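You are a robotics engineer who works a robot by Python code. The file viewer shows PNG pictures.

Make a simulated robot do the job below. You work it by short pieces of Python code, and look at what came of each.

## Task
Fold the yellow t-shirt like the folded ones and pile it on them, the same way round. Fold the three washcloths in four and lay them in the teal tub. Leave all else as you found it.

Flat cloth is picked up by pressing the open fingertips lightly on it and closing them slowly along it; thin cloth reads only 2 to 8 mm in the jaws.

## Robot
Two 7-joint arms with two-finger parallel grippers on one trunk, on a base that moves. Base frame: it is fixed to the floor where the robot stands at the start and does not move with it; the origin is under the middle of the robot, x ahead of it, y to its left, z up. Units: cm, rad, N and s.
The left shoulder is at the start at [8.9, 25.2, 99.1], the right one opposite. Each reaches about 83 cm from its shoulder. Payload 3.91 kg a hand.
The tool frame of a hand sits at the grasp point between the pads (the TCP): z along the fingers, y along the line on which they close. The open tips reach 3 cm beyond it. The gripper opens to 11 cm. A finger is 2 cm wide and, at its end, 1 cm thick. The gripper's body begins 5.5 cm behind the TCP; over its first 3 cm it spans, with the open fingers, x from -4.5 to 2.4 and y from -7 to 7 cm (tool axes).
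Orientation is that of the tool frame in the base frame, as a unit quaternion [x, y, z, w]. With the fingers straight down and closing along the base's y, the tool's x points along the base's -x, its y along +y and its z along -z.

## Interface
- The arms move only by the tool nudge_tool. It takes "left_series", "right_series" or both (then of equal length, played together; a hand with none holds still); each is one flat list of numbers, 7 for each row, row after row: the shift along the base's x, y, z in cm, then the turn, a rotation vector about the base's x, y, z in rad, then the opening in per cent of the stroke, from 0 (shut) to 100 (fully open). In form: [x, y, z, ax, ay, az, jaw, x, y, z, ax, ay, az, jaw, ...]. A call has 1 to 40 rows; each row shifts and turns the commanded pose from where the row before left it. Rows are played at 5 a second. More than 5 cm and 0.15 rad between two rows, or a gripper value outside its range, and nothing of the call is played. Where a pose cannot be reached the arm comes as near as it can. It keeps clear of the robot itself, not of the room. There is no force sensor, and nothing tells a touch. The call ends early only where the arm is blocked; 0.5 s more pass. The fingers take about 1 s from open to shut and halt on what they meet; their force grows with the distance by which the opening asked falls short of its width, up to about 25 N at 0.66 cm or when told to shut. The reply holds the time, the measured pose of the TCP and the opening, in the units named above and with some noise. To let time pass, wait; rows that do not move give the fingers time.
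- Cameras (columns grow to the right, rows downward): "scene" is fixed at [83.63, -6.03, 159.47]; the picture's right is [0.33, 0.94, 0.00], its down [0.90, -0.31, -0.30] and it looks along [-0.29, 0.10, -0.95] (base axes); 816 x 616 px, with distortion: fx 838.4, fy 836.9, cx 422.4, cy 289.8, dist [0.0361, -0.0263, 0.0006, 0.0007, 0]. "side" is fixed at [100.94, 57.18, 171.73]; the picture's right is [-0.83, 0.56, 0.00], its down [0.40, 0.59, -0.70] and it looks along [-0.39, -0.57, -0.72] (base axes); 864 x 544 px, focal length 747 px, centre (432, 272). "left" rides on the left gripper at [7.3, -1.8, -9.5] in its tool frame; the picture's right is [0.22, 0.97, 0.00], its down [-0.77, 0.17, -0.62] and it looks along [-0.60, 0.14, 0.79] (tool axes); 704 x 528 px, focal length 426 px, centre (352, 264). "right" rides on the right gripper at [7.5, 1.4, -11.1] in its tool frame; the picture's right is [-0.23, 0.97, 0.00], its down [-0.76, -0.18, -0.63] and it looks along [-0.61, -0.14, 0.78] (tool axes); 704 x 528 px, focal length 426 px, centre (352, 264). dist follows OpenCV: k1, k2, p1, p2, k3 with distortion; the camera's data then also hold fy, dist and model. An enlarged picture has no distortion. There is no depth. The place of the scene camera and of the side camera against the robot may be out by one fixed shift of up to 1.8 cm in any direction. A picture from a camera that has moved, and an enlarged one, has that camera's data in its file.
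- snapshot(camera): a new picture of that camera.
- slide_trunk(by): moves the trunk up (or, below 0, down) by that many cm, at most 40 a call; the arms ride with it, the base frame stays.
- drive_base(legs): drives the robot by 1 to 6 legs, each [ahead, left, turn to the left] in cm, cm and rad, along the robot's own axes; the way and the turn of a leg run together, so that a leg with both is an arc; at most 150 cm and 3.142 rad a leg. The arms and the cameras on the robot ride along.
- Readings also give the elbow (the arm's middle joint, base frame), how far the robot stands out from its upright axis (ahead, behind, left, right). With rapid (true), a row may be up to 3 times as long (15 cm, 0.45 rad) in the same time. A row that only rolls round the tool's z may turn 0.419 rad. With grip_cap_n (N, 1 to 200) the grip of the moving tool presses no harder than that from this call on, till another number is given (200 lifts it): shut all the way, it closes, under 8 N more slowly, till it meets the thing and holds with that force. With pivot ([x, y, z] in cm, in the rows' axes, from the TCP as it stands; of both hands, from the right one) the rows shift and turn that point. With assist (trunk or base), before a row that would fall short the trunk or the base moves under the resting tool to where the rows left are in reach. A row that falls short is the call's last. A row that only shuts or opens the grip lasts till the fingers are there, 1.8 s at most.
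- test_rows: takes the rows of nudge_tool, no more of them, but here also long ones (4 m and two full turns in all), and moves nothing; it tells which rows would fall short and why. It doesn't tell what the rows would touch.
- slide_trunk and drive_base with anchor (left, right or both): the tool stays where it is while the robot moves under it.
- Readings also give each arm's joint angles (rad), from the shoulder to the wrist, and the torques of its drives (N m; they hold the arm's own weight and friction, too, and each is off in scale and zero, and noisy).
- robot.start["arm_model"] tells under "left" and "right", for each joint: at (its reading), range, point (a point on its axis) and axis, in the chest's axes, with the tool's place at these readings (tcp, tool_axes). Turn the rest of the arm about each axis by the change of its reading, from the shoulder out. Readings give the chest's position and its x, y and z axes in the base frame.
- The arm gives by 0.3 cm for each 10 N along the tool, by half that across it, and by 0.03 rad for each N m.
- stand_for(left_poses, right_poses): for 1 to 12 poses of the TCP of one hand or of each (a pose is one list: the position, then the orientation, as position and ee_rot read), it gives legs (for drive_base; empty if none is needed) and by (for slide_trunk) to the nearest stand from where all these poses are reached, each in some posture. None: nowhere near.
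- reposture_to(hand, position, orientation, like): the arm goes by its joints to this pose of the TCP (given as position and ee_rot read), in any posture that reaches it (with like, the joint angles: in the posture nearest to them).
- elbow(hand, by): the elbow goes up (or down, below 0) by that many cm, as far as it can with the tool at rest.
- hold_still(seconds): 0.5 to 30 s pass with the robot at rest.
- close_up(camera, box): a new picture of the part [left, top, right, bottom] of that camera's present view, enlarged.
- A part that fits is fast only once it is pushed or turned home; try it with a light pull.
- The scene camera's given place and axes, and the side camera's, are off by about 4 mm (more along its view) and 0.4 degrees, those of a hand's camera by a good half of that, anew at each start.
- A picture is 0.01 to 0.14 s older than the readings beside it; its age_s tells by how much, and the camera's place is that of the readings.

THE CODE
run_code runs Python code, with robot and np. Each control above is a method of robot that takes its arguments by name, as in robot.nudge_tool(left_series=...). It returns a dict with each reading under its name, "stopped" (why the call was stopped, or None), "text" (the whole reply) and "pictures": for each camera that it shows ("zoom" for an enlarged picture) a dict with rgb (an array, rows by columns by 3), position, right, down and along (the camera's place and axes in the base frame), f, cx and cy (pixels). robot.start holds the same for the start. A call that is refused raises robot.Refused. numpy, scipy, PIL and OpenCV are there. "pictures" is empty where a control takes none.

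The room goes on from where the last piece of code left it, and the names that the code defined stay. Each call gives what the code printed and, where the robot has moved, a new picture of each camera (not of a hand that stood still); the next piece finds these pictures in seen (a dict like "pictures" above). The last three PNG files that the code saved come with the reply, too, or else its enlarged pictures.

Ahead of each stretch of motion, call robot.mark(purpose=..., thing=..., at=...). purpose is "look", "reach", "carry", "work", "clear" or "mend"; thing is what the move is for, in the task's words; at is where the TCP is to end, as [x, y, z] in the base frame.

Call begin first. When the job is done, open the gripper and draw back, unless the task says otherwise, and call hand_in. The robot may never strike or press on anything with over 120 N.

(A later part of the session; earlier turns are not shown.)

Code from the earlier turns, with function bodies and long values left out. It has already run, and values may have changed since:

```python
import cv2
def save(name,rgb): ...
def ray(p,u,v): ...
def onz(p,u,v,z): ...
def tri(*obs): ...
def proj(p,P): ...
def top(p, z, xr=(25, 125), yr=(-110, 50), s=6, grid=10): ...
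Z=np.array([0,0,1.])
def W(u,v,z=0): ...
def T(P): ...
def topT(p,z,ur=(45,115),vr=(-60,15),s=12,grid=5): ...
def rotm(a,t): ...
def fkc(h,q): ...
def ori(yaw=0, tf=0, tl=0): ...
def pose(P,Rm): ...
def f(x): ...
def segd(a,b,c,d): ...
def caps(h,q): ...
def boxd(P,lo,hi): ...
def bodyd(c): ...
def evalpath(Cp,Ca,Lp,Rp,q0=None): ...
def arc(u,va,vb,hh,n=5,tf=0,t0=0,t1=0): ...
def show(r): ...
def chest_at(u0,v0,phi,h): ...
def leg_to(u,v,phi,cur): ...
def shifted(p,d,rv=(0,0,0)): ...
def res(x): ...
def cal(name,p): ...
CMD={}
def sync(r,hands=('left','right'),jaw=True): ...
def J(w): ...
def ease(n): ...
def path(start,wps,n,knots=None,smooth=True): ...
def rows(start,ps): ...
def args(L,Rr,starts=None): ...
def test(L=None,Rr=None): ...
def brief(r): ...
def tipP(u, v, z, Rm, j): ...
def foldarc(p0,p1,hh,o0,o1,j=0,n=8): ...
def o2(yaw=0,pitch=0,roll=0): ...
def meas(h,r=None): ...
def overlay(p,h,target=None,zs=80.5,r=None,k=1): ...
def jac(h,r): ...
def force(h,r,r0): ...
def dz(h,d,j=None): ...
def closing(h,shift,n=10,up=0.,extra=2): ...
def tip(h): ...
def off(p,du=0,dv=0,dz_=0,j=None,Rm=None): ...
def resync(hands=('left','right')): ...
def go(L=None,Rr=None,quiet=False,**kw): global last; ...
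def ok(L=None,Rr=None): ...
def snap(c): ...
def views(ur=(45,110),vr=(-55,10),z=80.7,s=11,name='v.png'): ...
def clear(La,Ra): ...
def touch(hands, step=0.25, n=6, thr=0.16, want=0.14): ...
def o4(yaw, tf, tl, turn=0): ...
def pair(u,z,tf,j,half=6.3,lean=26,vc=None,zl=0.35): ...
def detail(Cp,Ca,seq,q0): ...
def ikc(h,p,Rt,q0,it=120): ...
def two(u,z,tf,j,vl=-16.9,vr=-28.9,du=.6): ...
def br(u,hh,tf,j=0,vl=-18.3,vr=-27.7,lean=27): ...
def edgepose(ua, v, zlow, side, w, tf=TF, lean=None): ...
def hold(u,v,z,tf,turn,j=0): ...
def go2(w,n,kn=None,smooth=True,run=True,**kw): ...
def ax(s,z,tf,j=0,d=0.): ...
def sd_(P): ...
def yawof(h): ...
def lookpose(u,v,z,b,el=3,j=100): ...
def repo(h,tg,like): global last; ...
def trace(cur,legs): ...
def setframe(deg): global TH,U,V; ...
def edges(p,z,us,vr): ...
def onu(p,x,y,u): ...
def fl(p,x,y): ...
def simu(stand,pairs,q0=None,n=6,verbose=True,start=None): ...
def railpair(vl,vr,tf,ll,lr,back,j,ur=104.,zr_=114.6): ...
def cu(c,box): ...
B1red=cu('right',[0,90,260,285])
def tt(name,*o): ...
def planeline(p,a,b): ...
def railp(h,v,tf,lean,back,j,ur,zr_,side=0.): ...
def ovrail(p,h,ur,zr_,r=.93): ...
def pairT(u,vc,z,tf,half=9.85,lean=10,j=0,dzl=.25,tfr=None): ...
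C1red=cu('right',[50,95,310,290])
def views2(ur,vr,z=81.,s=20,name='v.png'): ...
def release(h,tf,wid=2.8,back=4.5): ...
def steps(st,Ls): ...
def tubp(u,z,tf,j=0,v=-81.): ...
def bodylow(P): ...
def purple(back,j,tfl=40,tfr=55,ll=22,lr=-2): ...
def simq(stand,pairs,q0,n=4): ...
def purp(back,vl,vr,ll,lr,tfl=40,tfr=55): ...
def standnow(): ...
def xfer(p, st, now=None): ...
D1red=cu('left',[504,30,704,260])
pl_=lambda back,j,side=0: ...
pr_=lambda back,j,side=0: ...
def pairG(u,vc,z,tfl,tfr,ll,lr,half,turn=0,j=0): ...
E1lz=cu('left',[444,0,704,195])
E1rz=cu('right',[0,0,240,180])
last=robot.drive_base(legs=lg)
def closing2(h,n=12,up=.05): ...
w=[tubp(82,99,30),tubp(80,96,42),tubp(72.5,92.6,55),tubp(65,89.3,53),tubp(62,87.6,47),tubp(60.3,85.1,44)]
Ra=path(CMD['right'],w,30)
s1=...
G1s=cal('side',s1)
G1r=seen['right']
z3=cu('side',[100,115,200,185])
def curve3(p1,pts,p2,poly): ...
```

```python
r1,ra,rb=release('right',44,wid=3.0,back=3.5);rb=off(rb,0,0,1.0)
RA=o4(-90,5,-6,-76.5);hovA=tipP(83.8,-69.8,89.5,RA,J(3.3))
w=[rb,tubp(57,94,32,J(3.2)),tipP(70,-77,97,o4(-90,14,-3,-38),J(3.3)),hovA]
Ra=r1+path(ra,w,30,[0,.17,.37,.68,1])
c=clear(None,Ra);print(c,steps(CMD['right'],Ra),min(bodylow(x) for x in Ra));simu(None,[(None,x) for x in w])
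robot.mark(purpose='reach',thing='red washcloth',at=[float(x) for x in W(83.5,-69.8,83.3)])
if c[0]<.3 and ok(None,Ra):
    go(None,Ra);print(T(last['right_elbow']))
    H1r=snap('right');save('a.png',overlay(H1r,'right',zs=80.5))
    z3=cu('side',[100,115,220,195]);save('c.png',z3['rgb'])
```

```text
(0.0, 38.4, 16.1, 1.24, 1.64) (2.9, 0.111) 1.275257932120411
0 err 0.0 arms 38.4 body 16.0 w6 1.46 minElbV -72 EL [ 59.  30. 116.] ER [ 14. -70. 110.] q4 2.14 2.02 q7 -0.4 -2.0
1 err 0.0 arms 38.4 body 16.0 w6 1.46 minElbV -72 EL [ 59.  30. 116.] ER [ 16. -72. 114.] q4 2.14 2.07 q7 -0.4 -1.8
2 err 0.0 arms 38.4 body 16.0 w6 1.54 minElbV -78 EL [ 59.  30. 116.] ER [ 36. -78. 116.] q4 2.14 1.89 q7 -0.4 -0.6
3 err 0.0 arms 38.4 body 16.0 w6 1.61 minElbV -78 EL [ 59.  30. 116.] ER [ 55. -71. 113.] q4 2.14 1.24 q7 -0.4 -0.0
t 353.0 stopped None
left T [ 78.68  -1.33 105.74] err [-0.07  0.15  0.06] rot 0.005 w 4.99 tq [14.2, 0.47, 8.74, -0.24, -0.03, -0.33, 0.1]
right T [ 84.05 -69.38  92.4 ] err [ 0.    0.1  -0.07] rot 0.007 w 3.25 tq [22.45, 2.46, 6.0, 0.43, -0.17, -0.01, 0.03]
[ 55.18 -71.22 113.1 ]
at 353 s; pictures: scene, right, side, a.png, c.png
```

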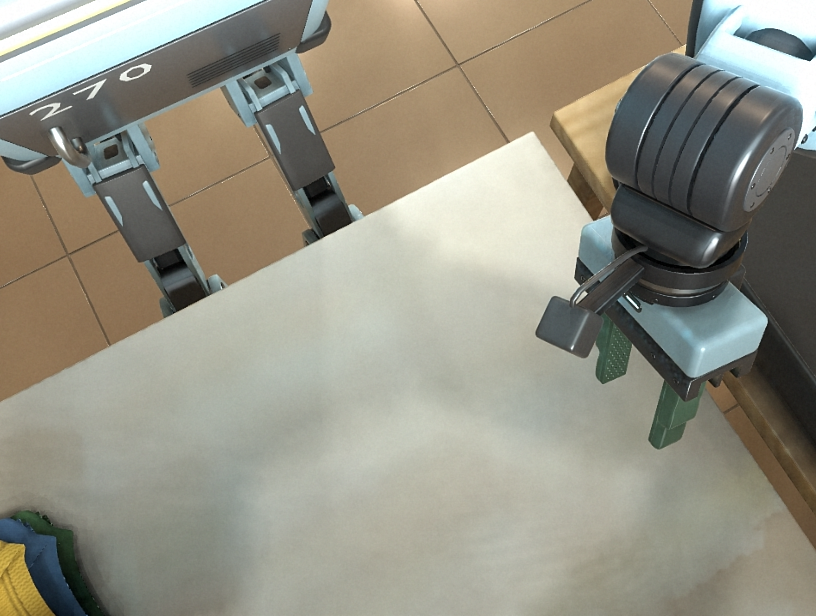

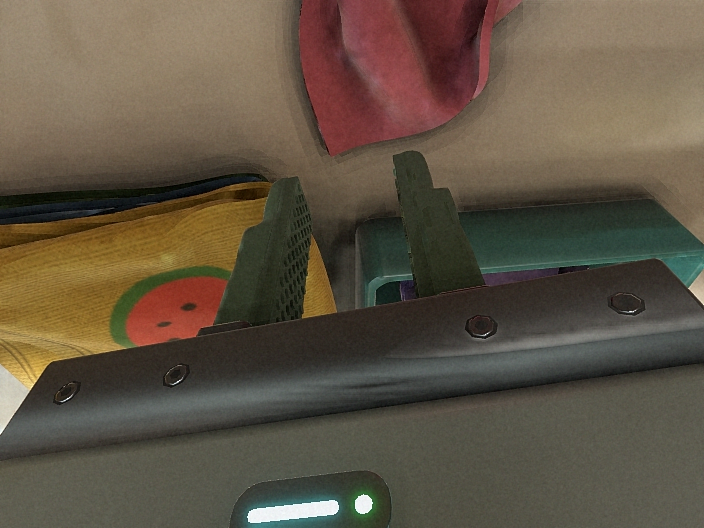

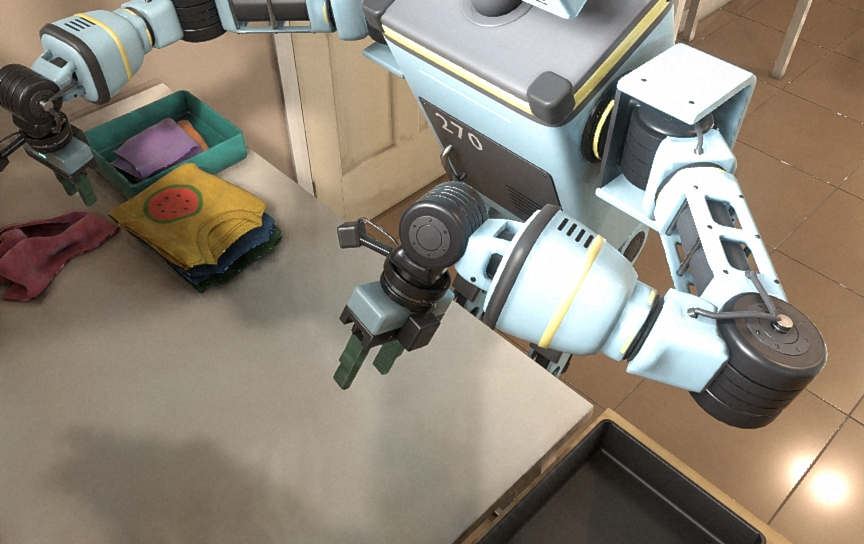

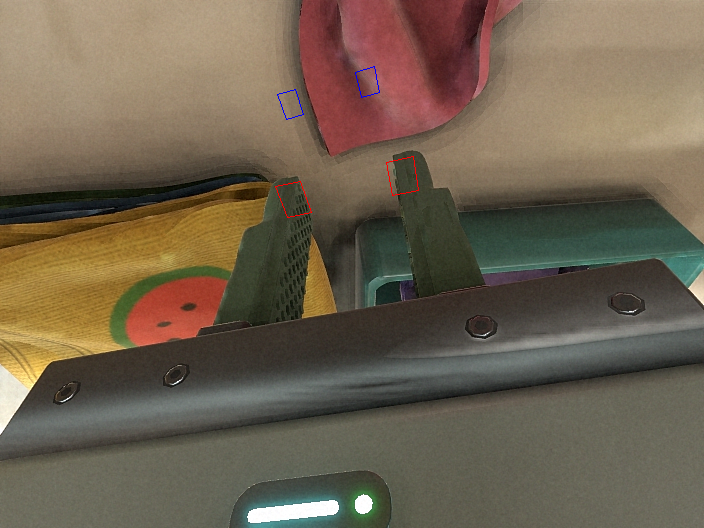

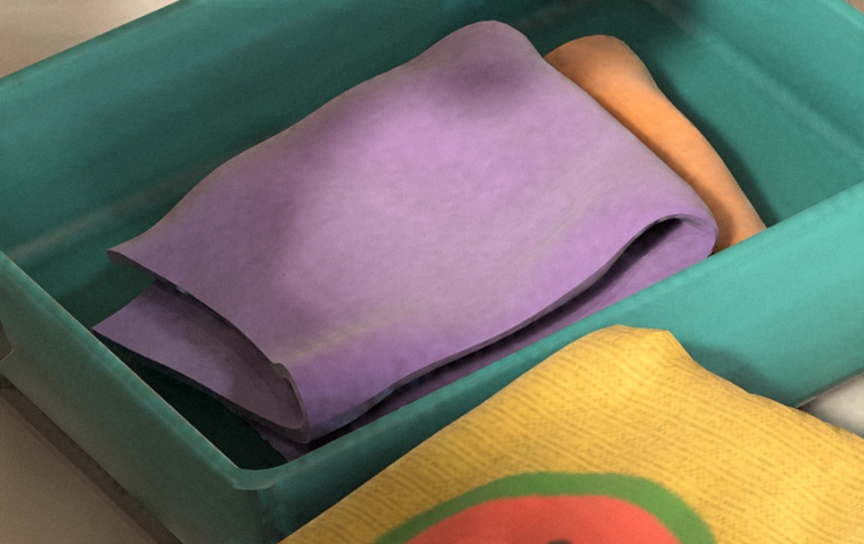

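```python
g=tipP(83.4,-69.9,80.75,RA,J(3.3))
Ra=path(CMD['right'],[off(g,0.1,0,2),g],10,[0,.62,1])
if ok(None,Ra):
    go(None,Ra);rf=last
    up=touch(['right'],n=5);print(up)
```

```text
t 355.3 stopped None
left T [ 78.67  -1.33 105.74] err [-0.08  0.15  0.06] rot 0.005 w 4.99 tq [14.22, 0.22, 8.77, -0.2, -0.03, -0.26, 0.09]
right T [ 83.63 -69.54  83.72] err [-0.01  0.03 -0.  ] rot 0.006 w 3.25 tq [22.38, 3.65, 5.63, -0.11, -0.11, 0.01, -0.06]
right tipz 80.5 lag -0.08 F -0.6
right tipz 80.25 lag -0.02 F 0.1
right tipz 80.0 lag 0.02 F 1.2
right tipz 79.75 lag 0.26 F 7.9
{'right': 0.08778768209391954}
at 357 s; pictures: scene, right, side
```

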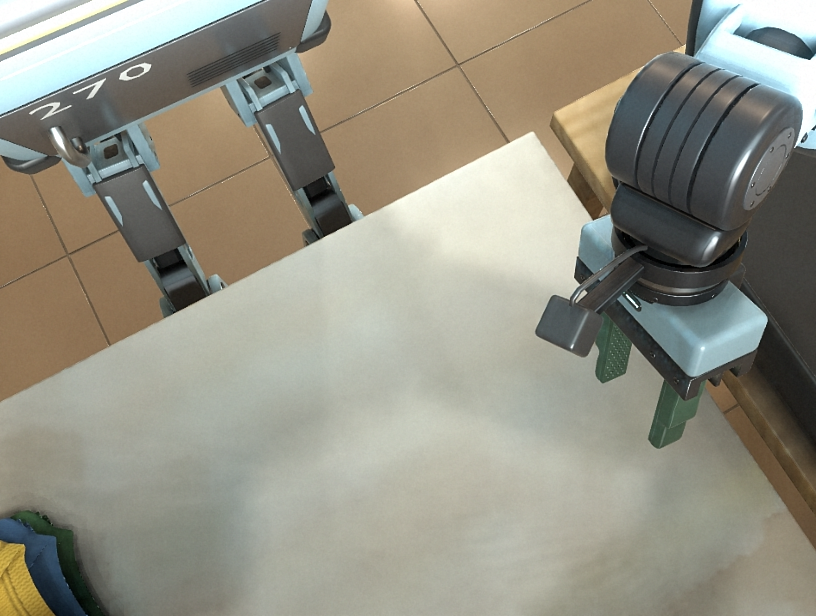

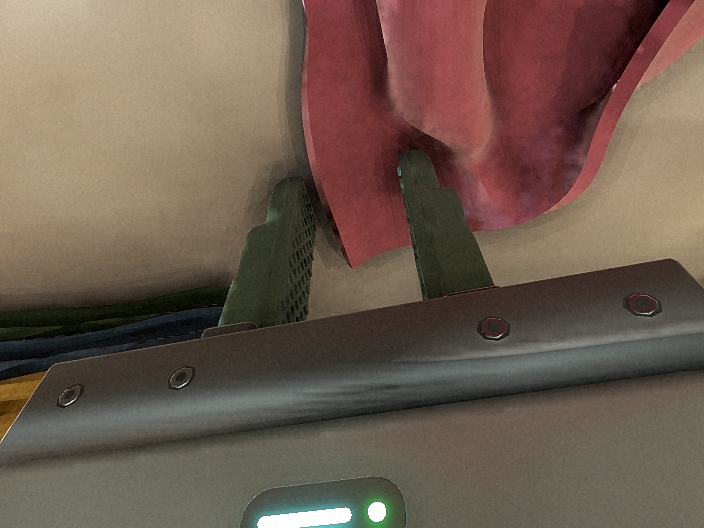

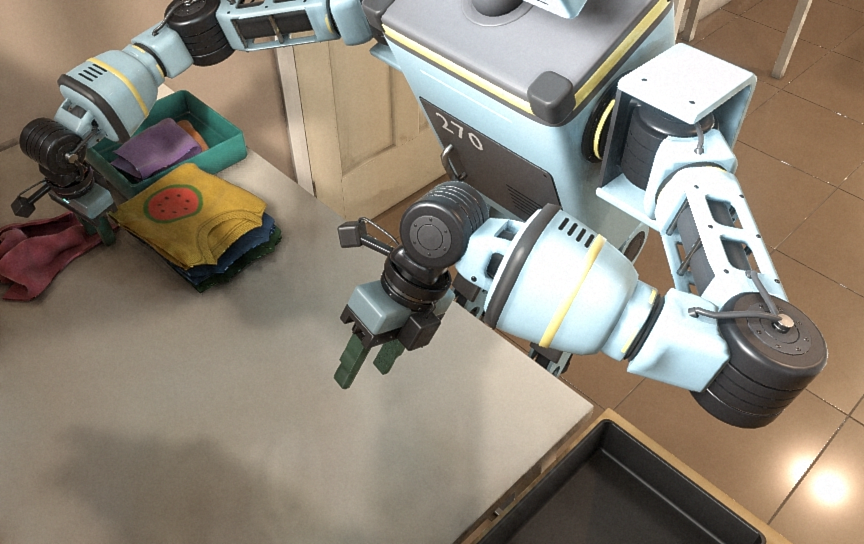

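```python
robot.mark(purpose='work',thing='red washcloth',at=[float(x) for x in CMD['right'][0]])
go(None,closing('right',W(.233,-.972)*1.45,n=10,up=.05,extra=2));print(force('right',last,rf).round(1))
save('a.png',cu('right',[220,60,520,285])['rgb'])
```

```text
t 359.8 stopped None
left T [ 78.62  -1.29 105.73] err [-0.13  0.19  0.05] rot 0.003 w 4.99 tq [14.03, 0.09, 8.72, 0.0, -0.06, -0.27, 0.09]
right T [ 83.99 -70.8   83.18] err [0.01 0.18 0.41] rot 0.005 w 0.43 tq [17.7, 2.81, 3.01, -0.62, -0.15, -0.23, 0.03]
[-1.3  0.8 10.5]
at 360 s; pictures: scene, right, side, a.png
```

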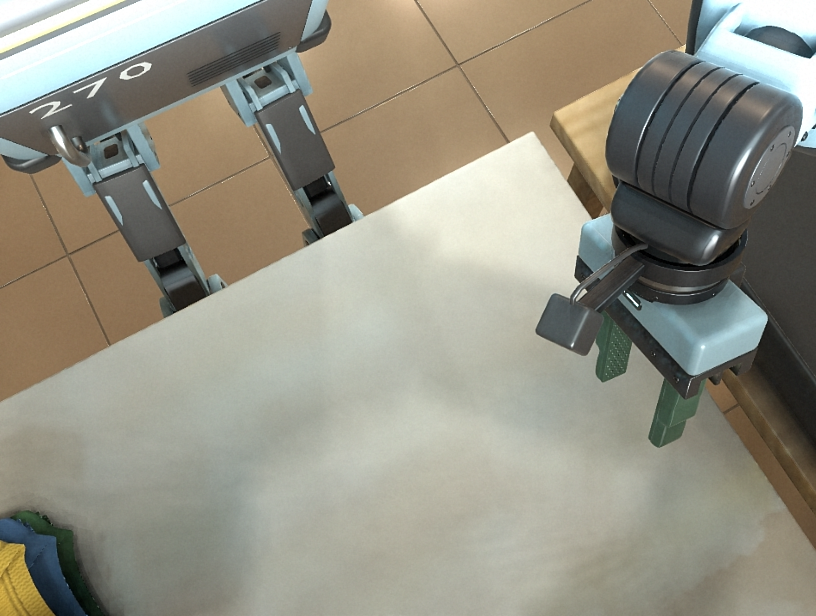

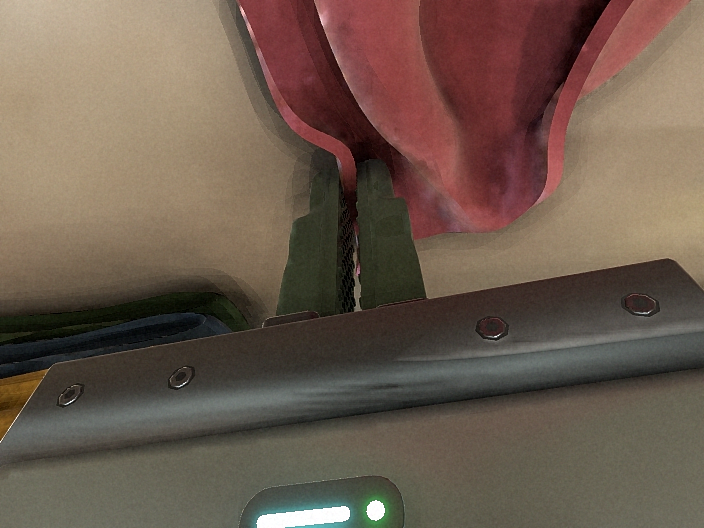

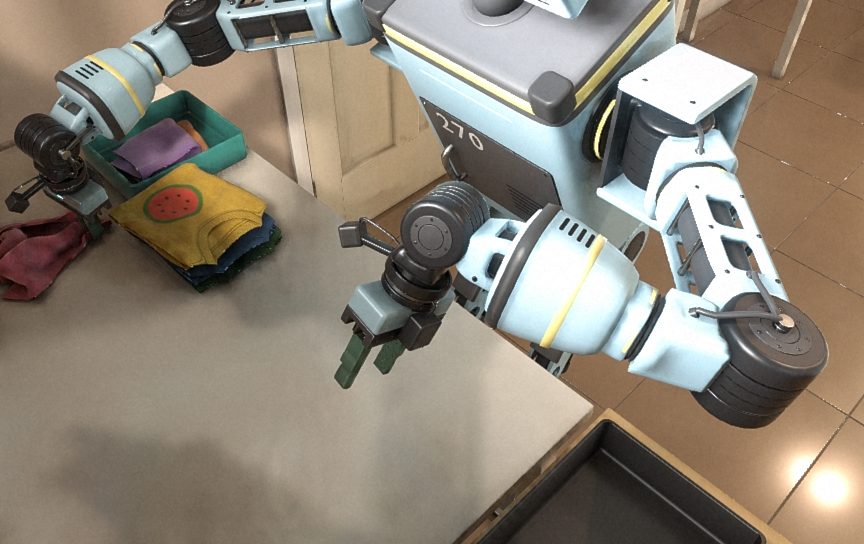

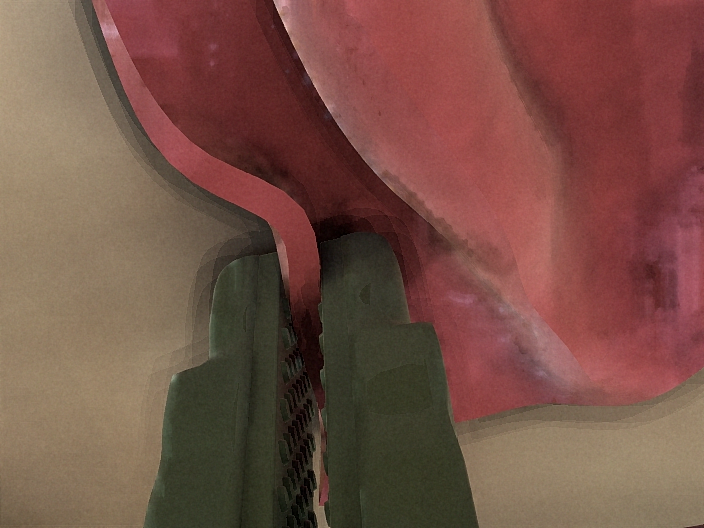

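```python
w=[tipP(86,-71,89,o4(-90,6,-4,-74),0),tipP(90,-70,103,o4(-90,15,2,-50),0),tipP(90,-63,116,o4(-90,28,5,-25),0),tipP(87,-48,118,o4(-90,28,5,-8),0),tipP(83,-36,117,o4(-90,26,5,0),0)]
Ra=path(CMD['right'],w,34)
c=clear(None,Ra);print(c,steps(CMD['right'],Ra));simu(None,[(None,x) for x in w])
robot.mark(purpose='carry',thing='red washcloth',at=[float(x) for x in w[-1][0]])
if c[0]<.3 and ok(None,Ra):
    go(None,Ra);print(T(last['right_elbow']))
    z3=cu('side',[20,110,340,370]);save('c.png',z3['rgb'])
```

```text
(0.0, 21.6, 14.0, 1.1, 1.7) (2.7, 0.08)
0 err 0.0 arms 38.4 body 16.1 w6 1.57 minElbV -70 EL [ 59.  30. 116.] ER [ 56. -70. 113.] q4 2.14 1.13 q7 -0.4 -0.1
1 err 0.0 arms 38.4 body 16.1 w6 1.63 minElbV -71 EL [ 59.  30. 116.] ER [ 56. -71. 118.] q4 2.14 1.23 q7 -0.4 -0.5
2 err 0.0 arms 38.4 body 16.1 w6 1.65 minElbV -71 EL [ 59.  30. 116.] ER [ 54. -71. 122.] q4 2.14 1.48 q7 -0.4 -0.7
3 err 0.0 arms 32.7 body 16.1 w6 1.68 minElbV -71 EL [ 59.  30. 116.] ER [ 58. -68. 123.] q4 2.14 1.69 q7 -0.4 -0.7
4 err 0.0 arms 21.8 body 14.0 w6 1.70 minElbV -68 EL [ 59.  30. 116.] ER [ 61. -63. 124.] q4 2.14 1.82 q7 -0.4 -0.5
t 367.1 stopped None
left T [ 78.68  -1.35 105.72] err [-0.07  0.13  0.04] rot 0.005 w 4.99 tq [14.08, 0.31, 8.85, -0.3, -0.04, -0.29, 0.09]
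right T [ 81.63 -36.17 119.63] err [-0.06  0.09 -0.06] rot 0.003 w 0.31 tq [22.01, -0.72, 6.51, -2.45, -0.3, -0.26, -0.1]
[ 61.29 -63.45 124.5 ]
at 367 s; pictures: scene, right, side, c.png
```

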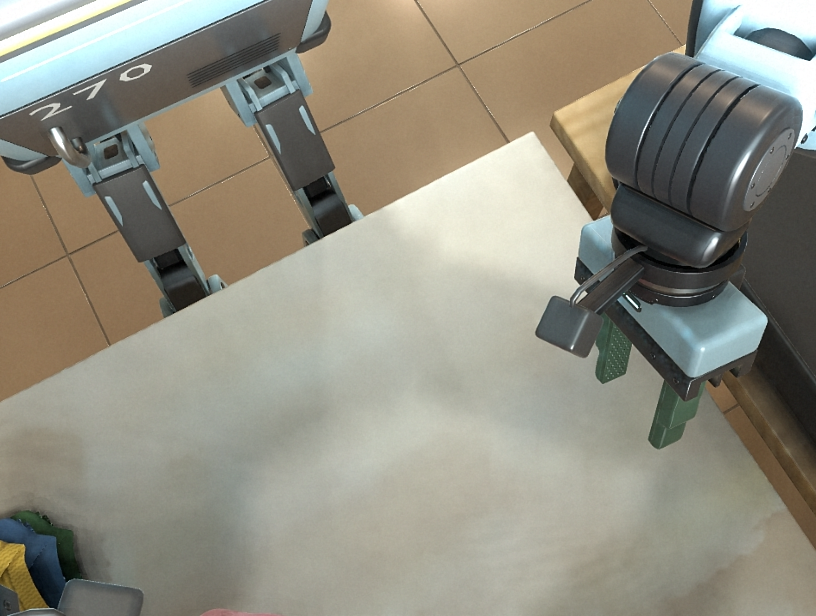

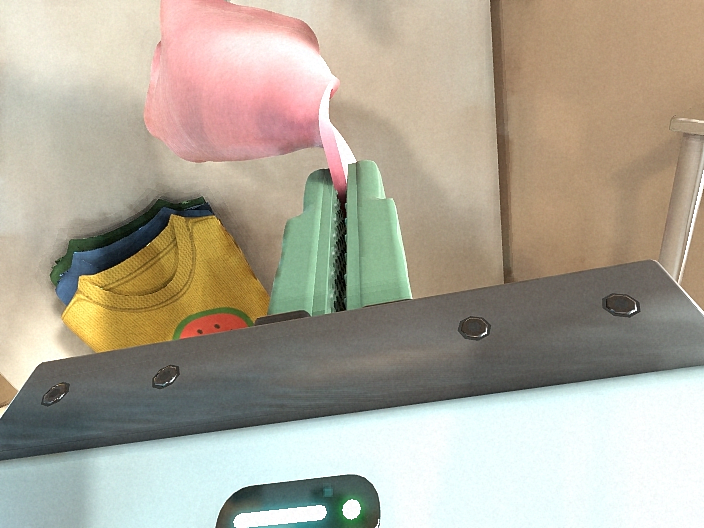

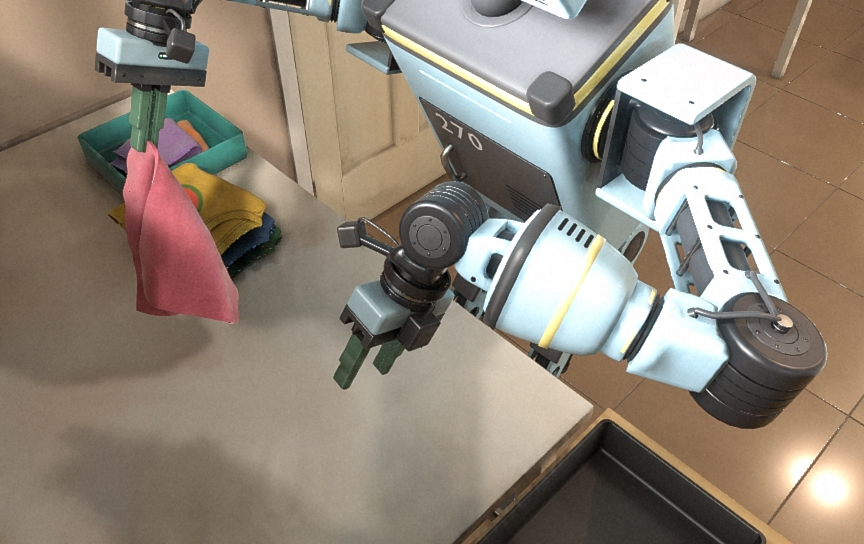

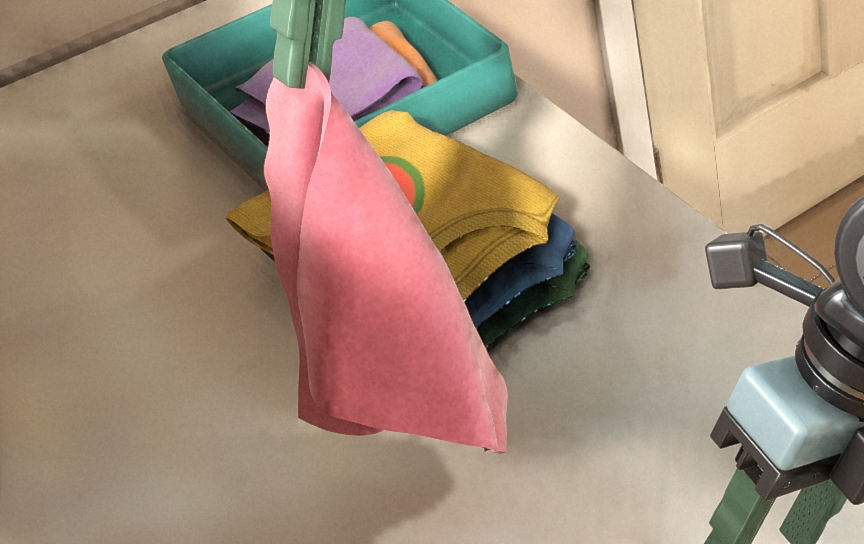

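```python
I1s=cal('side',cu('side',[100,140,300,340]));I1r=cu('right',[120,0,400,210]);I1c=cal('scene',cu('scene',[160,536,320,616]))
save('a.png',I1s['rgb']);save('b.png',I1r['rgb']);save('c.png',I1c['rgb']);print(T(I1r['position']),I1s['rgb'].shape,I1c['rgb'].shape)
```

```text
[ 78.3  -29.5  131.29] (544, 864, 3) (612, 816, 3)
at 372 s; pictures: a.png, b.png, c.png
```

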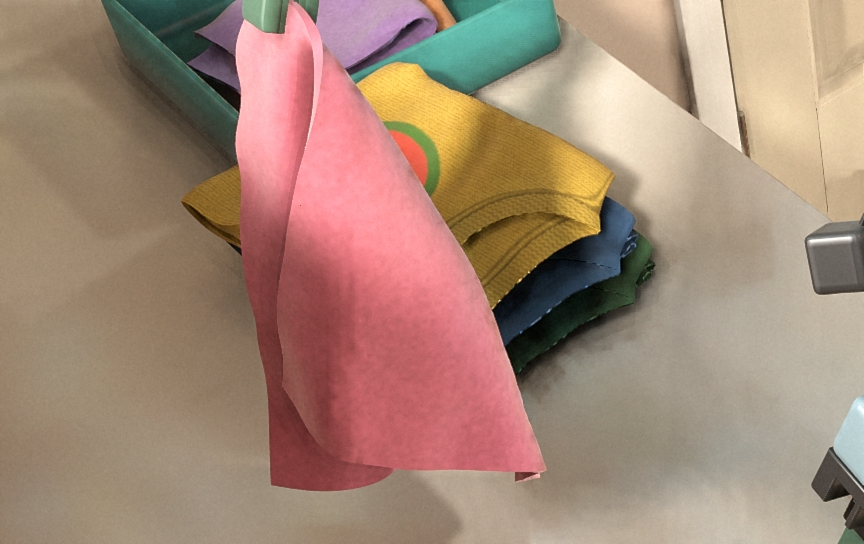

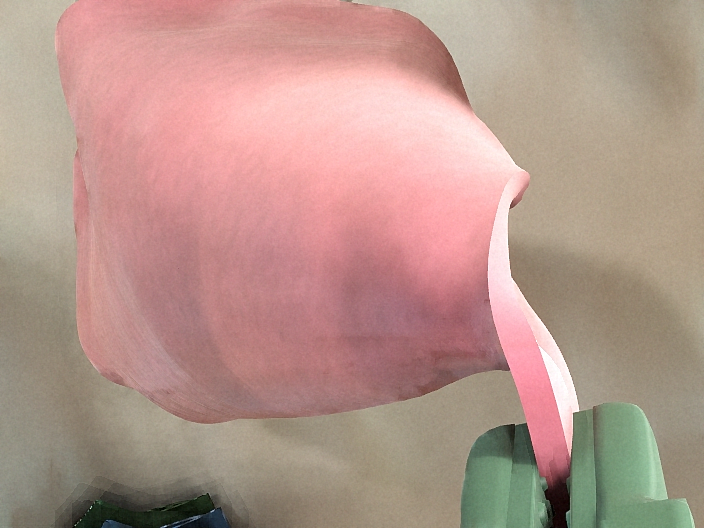

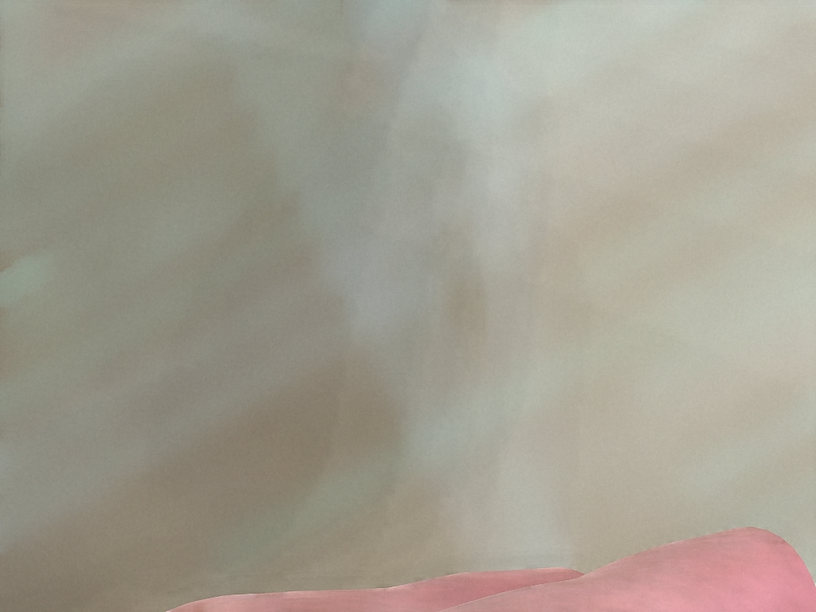

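```python
import time
ims=[]
for k in range(4):
    r_=robot.close_up(camera='side',box=[110,140,270,340]);ims.append(cv2.resize(r_['pictures']['zoom']['rgb'],None,fx=.6,fy=.6)[:,100:420]);print(r_.get('t'));time.sleep(.9)
save('a.png',np.hstack(ims))
```

```text
None
None
None
None
at 372 s; pictures: a.png
```

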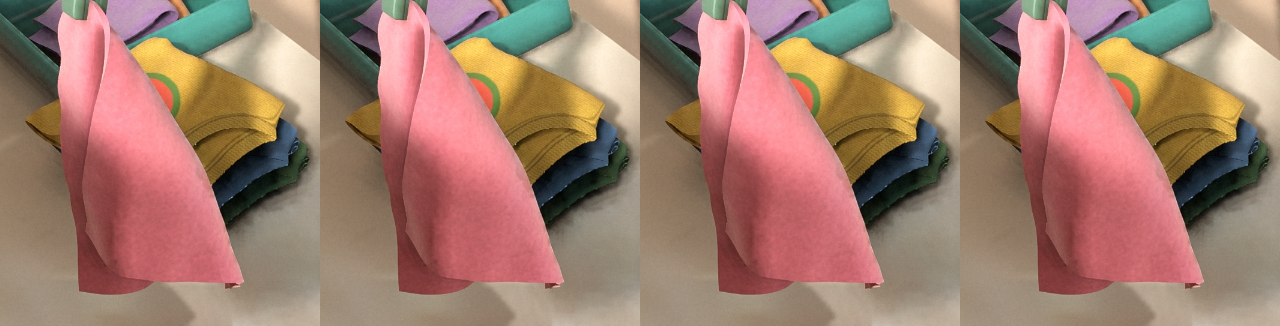

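```python
for nm,q,zs in(('B',(283,385),(94,96,98)),('lobe',(335,456),(90,92,94)),('C',(271,485),(89,91,93)),('D',(520,480),(82,84,86)),('edge mid',(285,250),(103,105,107))):
    print(nm,[T(onz(I1s,*q,z)).round(1) for z in zs])
for q,zs in(((525,178),(110,106)),((465,85),(98,94)),((420,20),(94,90)),((60,30),(86,84)),((85,355),(92,88)),((220,420),(96,92))):
    print(q,[T(onz(I1r,*q,z)).round(1) for z in zs])
for q in((750,530),(570,570),(200,600)):print('scene',[T(onz(I1c,*q,z)).round(1) for z in(92,88,84)])
```

```text
B [array([ 87.1, -40.9,  94. ]), array([ 87.7, -38.9,  96. ]), array([ 88.2, -36.8,  98. ])]
lobe [array([ 86.6, -38.5,  90. ]), array([ 87.2, -36.6,  92. ]), array([ 87.7, -34.7,  94. ])]
C [array([ 89.9, -40. ,  89. ]), array([ 90.3, -38.1,  91. ]), array([ 90.8, -36.1,  93. ])]
D [array([ 77.7, -37.2,  82. ]), array([ 78.4, -35.4,  84. ]), array([ 79.1, -33.7,  86. ])]
edge mid [array([ 85. , -39.7, 103. ]), array([ 85.7, -37.4, 105. ]), array([ 86.4, -35.1, 107. ])]
(525, 178) [array([ 86.1, -32.9, 110. ]), array([ 87.6, -33.5, 106. ])]
(465, 85) [array([ 89.4, -32. ,  98. ]), array([ 90.7, -32.3,  94. ])]
(420, 20) [array([ 89.8, -30.2,  94. ]), array([ 91.1, -30.3,  90. ])]
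(60, 30) [array([ 80. , -27.8,  86. ]), array([ 80.1, -27.8,  84. ])]
(85, 355) [array([ 76.3, -36.7,  92. ]), array([ 76.1, -37.4,  88. ])]
(220, 420) [array([ 79.3, -39. ,  96. ]), array([ 79.5, -40.1,  92. ])]
scene [array([ 79.7, -28.4,  92. ]), array([ 79.6, -28.9,  88. ]), array([ 79.5, -29.4,  84. ])]
scene [array([ 78.9, -30.9,  92. ]), array([ 78.7, -31.6,  88. ]), array([ 78.6, -32.3,  84. ])]
scene [array([ 76.6, -35.8,  92. ]), array([ 76.3, -36.8,  88. ]), array([ 76.1, -37.8,  84. ])]
at 372 s; pictures: none, as the robot has not moved
```

```python
def rh(u,v,z,yaw,tf,tl,turn=0,j=0): return tipP(u,v,z,o4(yaw,tf,tl,turn),j)
wr=[rh(84,-35,117,-135,20,8),rh(85,-34,117,-180,14,10),rh(86,-33,117,-225,9,11),rh(87,-32,117,-270,6,12)]
lpre=rh(66,-23,94,180,78,0,-18,J(4.5))
wl=[rh(77,-4,102,112,35,-8,-4,46),rh(73,-8,100,135,48,-5,-8,46),rh(69,-14,97,158,63,-2,-13,46),lpre]
q=simu(None,list(zip(wl,wr))+[(rh(82,-28,93,180,78,0,-18),None),
  (rh(80,-18,100,135,50,-35,-10),rh(86,-33,113,-270,6,22)),(rh(83,-12,107,90,15,-25),rh(84,-33,108,-270,8,38)),(rh(80,-12,106,90,5,-15),rh(80,-33,106,-270,5,42)),
  (rh(92,-12,92,90,-10,-15),rh(92,-33,92,-270,-10,42)),(rh(75,-12,83,90,35,-15),rh(75,-33,83,-270,35,42))])
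print(np.round(q['left'],2),np.round(q['right'],2))
```

```text
0 err 0.0 arms 21.7 body 10.3 w6 1.71 minElbV -63 EL [ 59.  30. 115.] ER [ 62. -62. 124.] q4 2.36 1.68 q7 0.2 0.3
1 err 2.7 arms 21.1 body 6.1 w6 1.91 minElbV -62 EL [59. 20. 97.] ER [ 63. -60. 125.] q4 2.49 1.53 q7 0.3 1.0
2 err 4.6 arms 21.6 body 3.4 w6 1.94 minElbV -60 EL [ 68.  11. 118.] ER [ 64. -58. 125.] q4 2.49 1.39 q7 1.8 1.7
3 err 3.2 arms 20.1 body 0.5 w6 1.99 minElbV -58 EL [ 65.  -9. 122.] ER [ 65. -56. 126.] q4 2.37 1.27 q7 2.7 2.5
4 err 0.0 arms 20.1 body 3.0 w6 1.92 minElbV -56 EL [ 65.  -7. 125.] ER [ 65. -56. 126.] q4 1.92 1.27 q7 2.6 2.5
5 err 7.3 arms 14.1 body 1.2 w6 1.71 minElbV -61 EL [ 62.  25. 123.] ER [ 63. -61. 122.] q4 2.2 1.45 q7 1.0 2.5
6 err 0.0 arms 18.7 body 14.1 w6 1.53 minElbV -67 EL [ 60.  21. 133.] ER [ 60. -67. 116.] q4 1.81 1.67 q7 -0.6 2.4
7 err 0.0 arms 18.7 body 13.8 w6 1.28 minElbV -69 EL [ 61.  18. 134.] ER [ 58. -69. 114.] q4 1.75 1.82 q7 -0.6 2.4
8 err 0.0 arms 18.7 body 15.6 w6 1.42 minElbV -68 EL [ 69.   7. 119.] ER [ 65. -57. 109.] q4 0.78 0.89 q7 -1.1 2.0
9 err 0.0 arms 18.7 body 14.0 w6 1.22 minElbV -73 EL [ 67.  16. 121.] ER [ 49. -73. 104.] q4 2.23 2.13 q7 0.8 2.5
[ 2.24  0.39 -2.4   2.23 -2.72  0.95  0.75] [ 1.29  1.08 -1.4   2.13 -2.23  0.45  2.49]
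at 372 s; pictures: none, as the robot has not moved
```

```python
wr=[rh(83,-37,118,-90,26,5,45),rh(82,-38,119,-90,26,5,90)]
lpre=rh(83,-16,98,90,0,-82,0,J(4.5))
wl=[rh(82,-8,101,90,12,-45,0,46),lpre]
def dual(u,v,z,tf,turn,tw=25,lr=40,ll=15,half=10.5):
    s_=np.array([-np.sin(np.radians(turn)),np.cos(np.radians(turn))])*half
    Rr_=rotm(Z,np.radians(turn))@rotm(W(0,1),-np.radians(tf))@rotm(W(1,0),np.radians(lr))@o4(90-tw,0,0)
    return tipP(u+s_[0],v+s_[1],z,o4(90,tf,-ll,turn),0),tipP(u-s_[0],v-s_[1],z,Rr_,0)
q=simu(None,list(zip(wl,wr))+[(rh(83.5,-33,96,90,0,-82),None),
  (rh(84,-23,102,90,0,-50,-10),rh(80,-36,114,25,0,30)),dual(80,-24,107,5,-25),dual(72,-20,103,0,-25),dual(88,-27,88,-10,-25),dual(76,-22,90,20,-25),dual(70,-19,83,30,-25)])
print(np.round(q['left'],2),np.round(q['right'],2))
```

```text
0 err 0.0 arms 22.7 body 14.4 w6 1.66 minElbV -66 EL [ 58.  30. 111.] ER [ 60. -65. 122.] q4 1.85 1.66 q7 -0.8 -1.4
1 err 0.0 arms 32.4 body 19.9 w6 1.88 minElbV -65 EL [58. 24. 99.] ER [ 63. -62. 122.] q4 1.56 1.34 q7 -1.3 -2.3
2 err 0.0 arms 24.8 body 20.8 w6 1.88 minElbV -62 EL [63. 12. 98.] ER [ 63. -62. 122.] q4 1.36 1.34 q7 -1.2 -2.3
3 err 0.0 arms 16.5 body 21.6 w6 1.85 minElbV -66 EL [ 67.  17. 112.] ER [ 61. -66. 117.] q4 1.4 1.64 q7 -0.9 -2.6
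4 err 0.0 arms 15.2 body 16.1 w6 1.61 minElbV -71 EL [ 67.  16. 122.] ER [ 55. -71. 112.] q4 1.38 2.21 q7 -1.0 -2.7
5 err 0.0 arms 16.9 body 8.4 w6 1.53 minElbV -71 EL [ 65.  22. 120.] ER [ 55. -71. 111.] q4 1.76 2.47 q7 -0.8 -2.4
6 err 3.6 arms 16.3 body 12.1 w6 1.65 minElbV -72 EL [ 67.  -6. 112.] ER [ 55. -70. 108.] q4 0.08 1.79 q7 -1.6 -3.0
7 err 24.1 arms 11.6 body 11.9 w6 1.58 minElbV -72 EL [ 65.  -8. 111.] ER [ 53. -72. 107.] q4 0.05 2.45 q7 -1.7 -2.4
8 err 33.2 arms 17.2 body 8.6 w6 1.44 minElbV -71 EL [ 64.  -8. 105.] ER [ 39. -65.  89.] q4 0.05 2.49 q7 -1.7 -3.0
[ 1.73 -0.38 -2.55  0.05 -0.51  1.24 -1.74] [ 0.49  0.7  -0.72  2.49 -2.84  1.2  -2.98]
at 372 s; pictures: none, as the robot has not moved
```

```python
wr=[rh(82,-36,118,-90,26,5,45),rh(80,-36,119,-90,26,5,88)]
lpre=rh(81.5,-14,97,90,0,-84,0,J(4.5));wl=[rh(81,-7,101,90,12,-45,0,46),lpre]
La=path(CMD['left'],wl,24);Ra=path(CMD['right'],wr,24)
c=clear(La,Ra);print(c,steps(CMD['left'],La),steps(CMD['right'],Ra))
robot.mark(purpose='reach',thing='red washcloth',at=[float(x) for x in W(81.5,-28,96)])
if c[0]<.3 and ok(La,Ra):
    go(La,Ra);print(T(last['left_elbow']),last['right_joint angles'],last['left_joint angles'])
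    time.sleep(3);snap('left');time.sleep(2)
    J1s=cal('side',cu('side',[90,130,330,370]));J1l=snap('left');save('a.png',J1s['rgb']);save('b.png',J1l['rgb'][::-1,::-1])
```

```text
(0.0, 21.9, 13.9, 1.46, 1.84) (0.79, 0.082) (0.15, 0.088)
t 376.9 stopped None
left T [ 81.39 -10.87  97.32] err [-0.11  0.14  0.01] rot 0.006 w 4.59 tq [15.69, 3.63, 8.23, 4.03, 0.93, -0.21, 0.12]
right T [ 80.13 -37.19 121.65] err [-0.09  0.13 -0.04] rot 0.006 w 0.31 tq [24.2, 0.11, 5.71, -0.22, 0.42, -0.3, -0.04]
[56.   25.75 98.6 ] [2.152, 0.648, -1.08, 1.459, -1.134, 1.831, -2.119] [1.232, 0.721, -0.937, 1.609, -0.747, 0.89, -1.389]
at 377 s; pictures: scene, right, left, side, a.png, b.png
```

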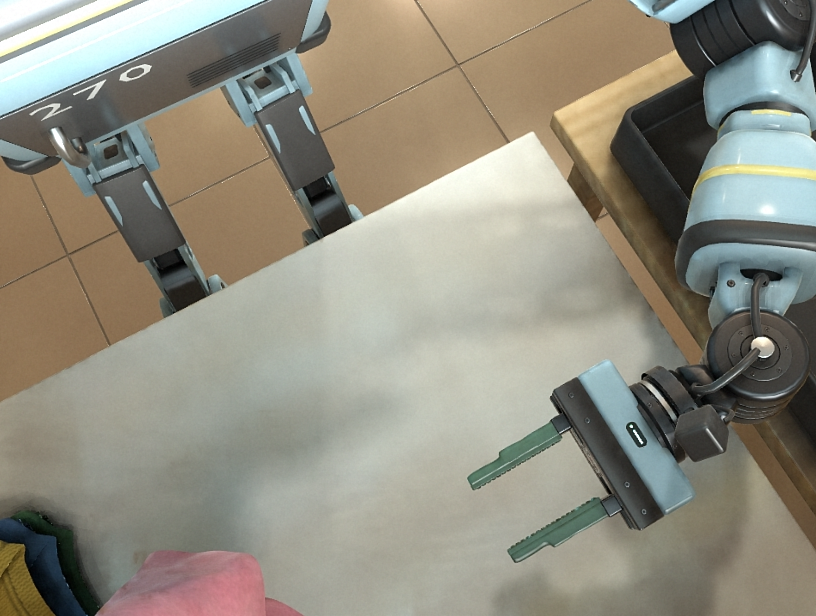

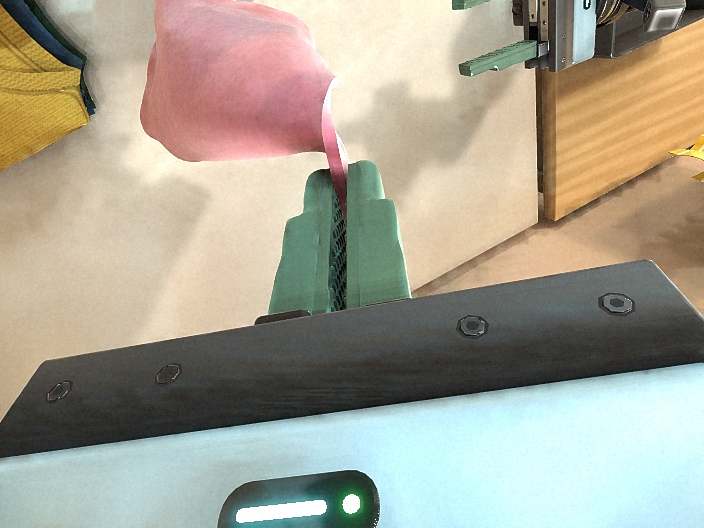

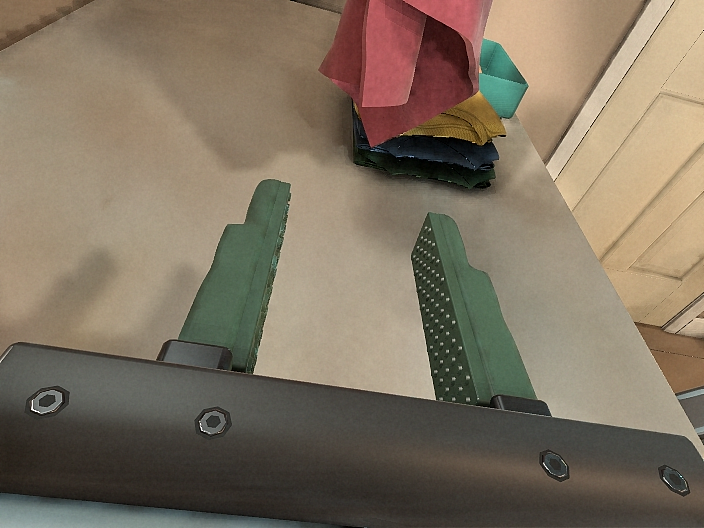

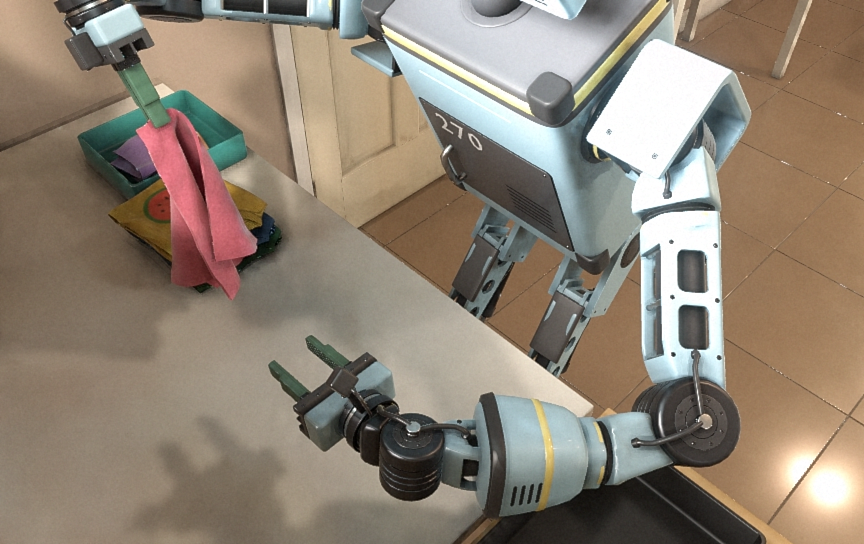

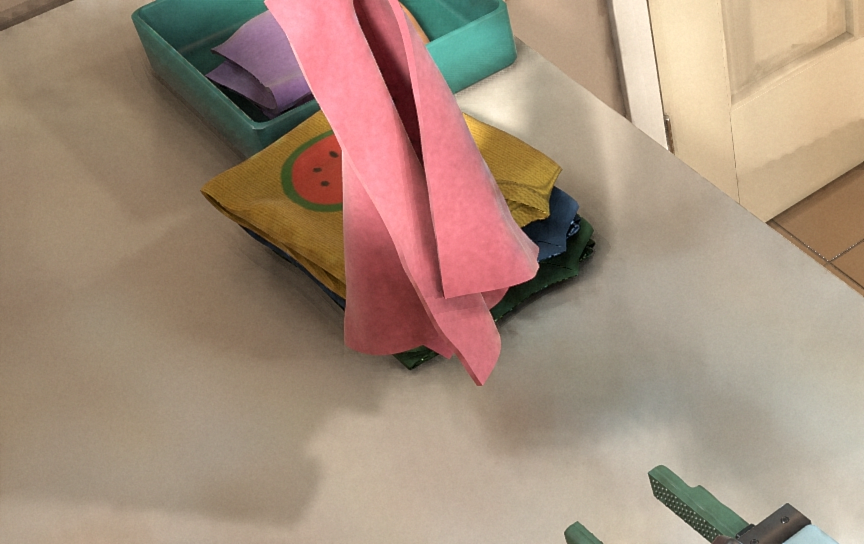

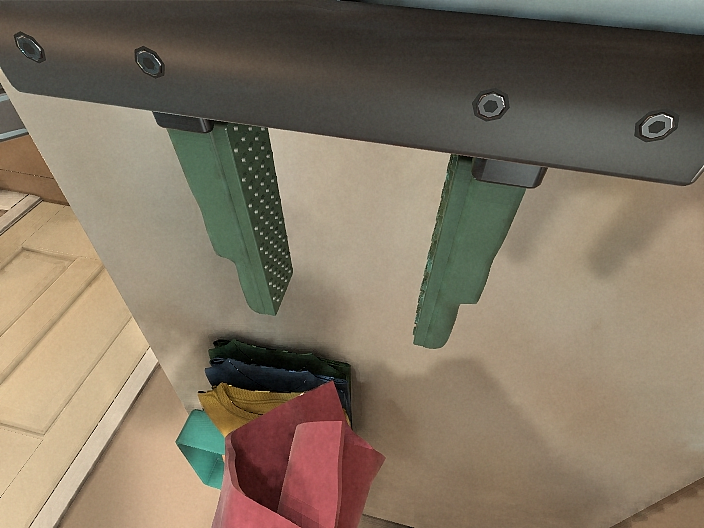

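```python
J1lz=cu('left',[290,0,510,165]);J1sz=cal('side',cu('side',[140,200,300,310]));J1c=cal('scene',cu('scene',[90,490,330,616]))
save('a.png',J1lz['rgb']);save('b.png',J1sz['rgb']);save('c.png',J1c['rgb']);print(T(J1lz['position']))
```

```text
[ 83.33  -2.17 105.99]
at 377 s; pictures: a.png, b.png, c.png
```

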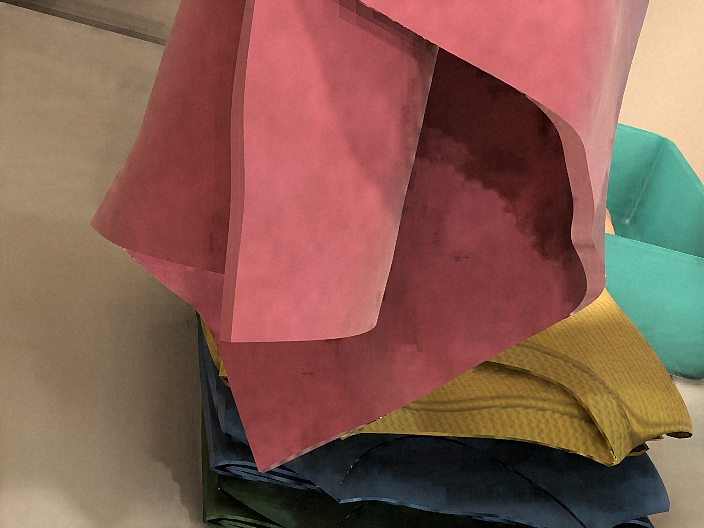

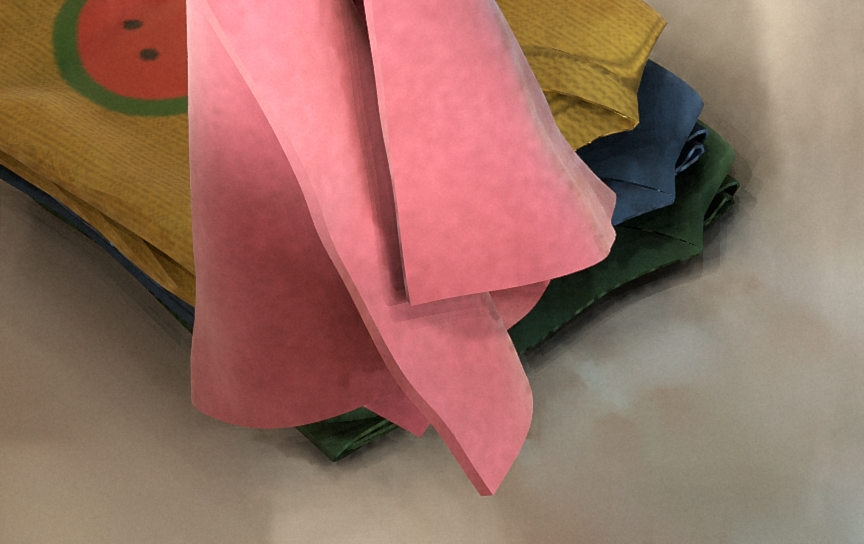

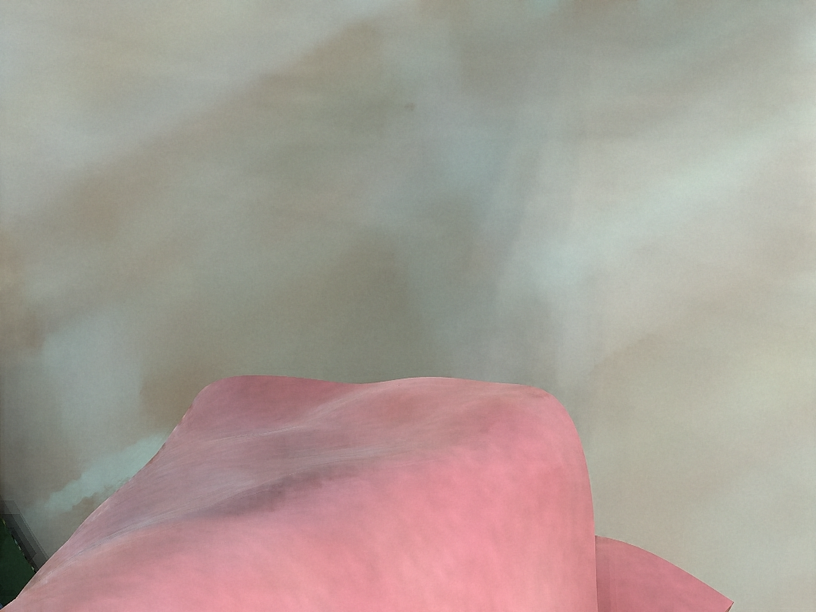

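```python
tt('C',(J1lz,225,342),(J1sz,486,495),(J1c,732,606));tt('C2',(J1lz,225,342),(J1sz,486,495))
tt('D',(J1lz,261,471),(J1sz,424,434))
print('C bottom edge');curve3(J1lz,[(280,341),(330,338),(372,328)],J1sz,[(492,495),(515,455),(532,415),(528,385),(515,350)])
print('C side edge');curve3(J1lz,[(229,280),(233,200),(236,120),(240,50),(247,5)],J1sz,[(486,495),(440,430),(395,370),(360,300),(325,235),(300,170),(260,95),(210,20)])
print('B bottom edge');EB=curve3(J1lz,[(365,3),(400,25),(440,47),(490,74),(530,96),(570,130)],J1sz,[(411,304),(450,298),(500,290),(550,280),(595,265),(612,245),(615,225),(605,190)])
for z in(99,100,101,102):print(T(onz(J1sz,411,304,z)).round(1),T(onz(J1sz,390,170,z+5)).round(1))
```

```text
C [ 80.72 -28.68  94.66] [0.27, 0.19, 0.22]
C2 [ 80.76 -29.01  94.47] [0.19, 0.19]
D [ 77.69 -40.01  86.08] [0.26, 0.26]
C bottom edge
[ 79.8 -29.3  94.5] [0.01, 0.01]
[ 78.7 -30.1  94.5] [0.01, 0.01]
[ 77.8 -31.   94.6] [0.0, 0.0]
C side edge
[ 81.2 -27.5  96.2] [0.04, 0.04]
[ 81.5 -27.3  97.6] [0.0, 0.0]
[ 81.8 -27.6  98.8] [0.0, 0.0]
[ 82.  -28.   99.8] [0.0, 0.0]
[ 82.  -29.  100.2] [0.0, 0.0]
B bottom edge
[ 79.8 -30.8 100.4] [0.01, 0.01]
[ 79.1 -30.6 100.2] [0.01, 0.01]
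[ 78.3 -30.2 100.1] [0.01, 0.01]
[ 77.4 -29.8 100. ] [0.01, 0.01]
[ 76.6 -29.7  99.9] [0.01, 0.01]
[ 75.6 -29.8  99.5] [0.01, 0.01]
[ 79.7 -32.5  99. ] [ 79.4 -32.2 104. ]
[ 80.1 -31.5 100. ] [ 79.8 -31.1 105. ]
[ 80.5 -30.5 101. ] [ 80.2 -30.  106. ]
[ 80.9 -29.5 102. ] [ 80.7 -29.  107. ]
at 377 s; pictures: none, as the robot has not moved
```

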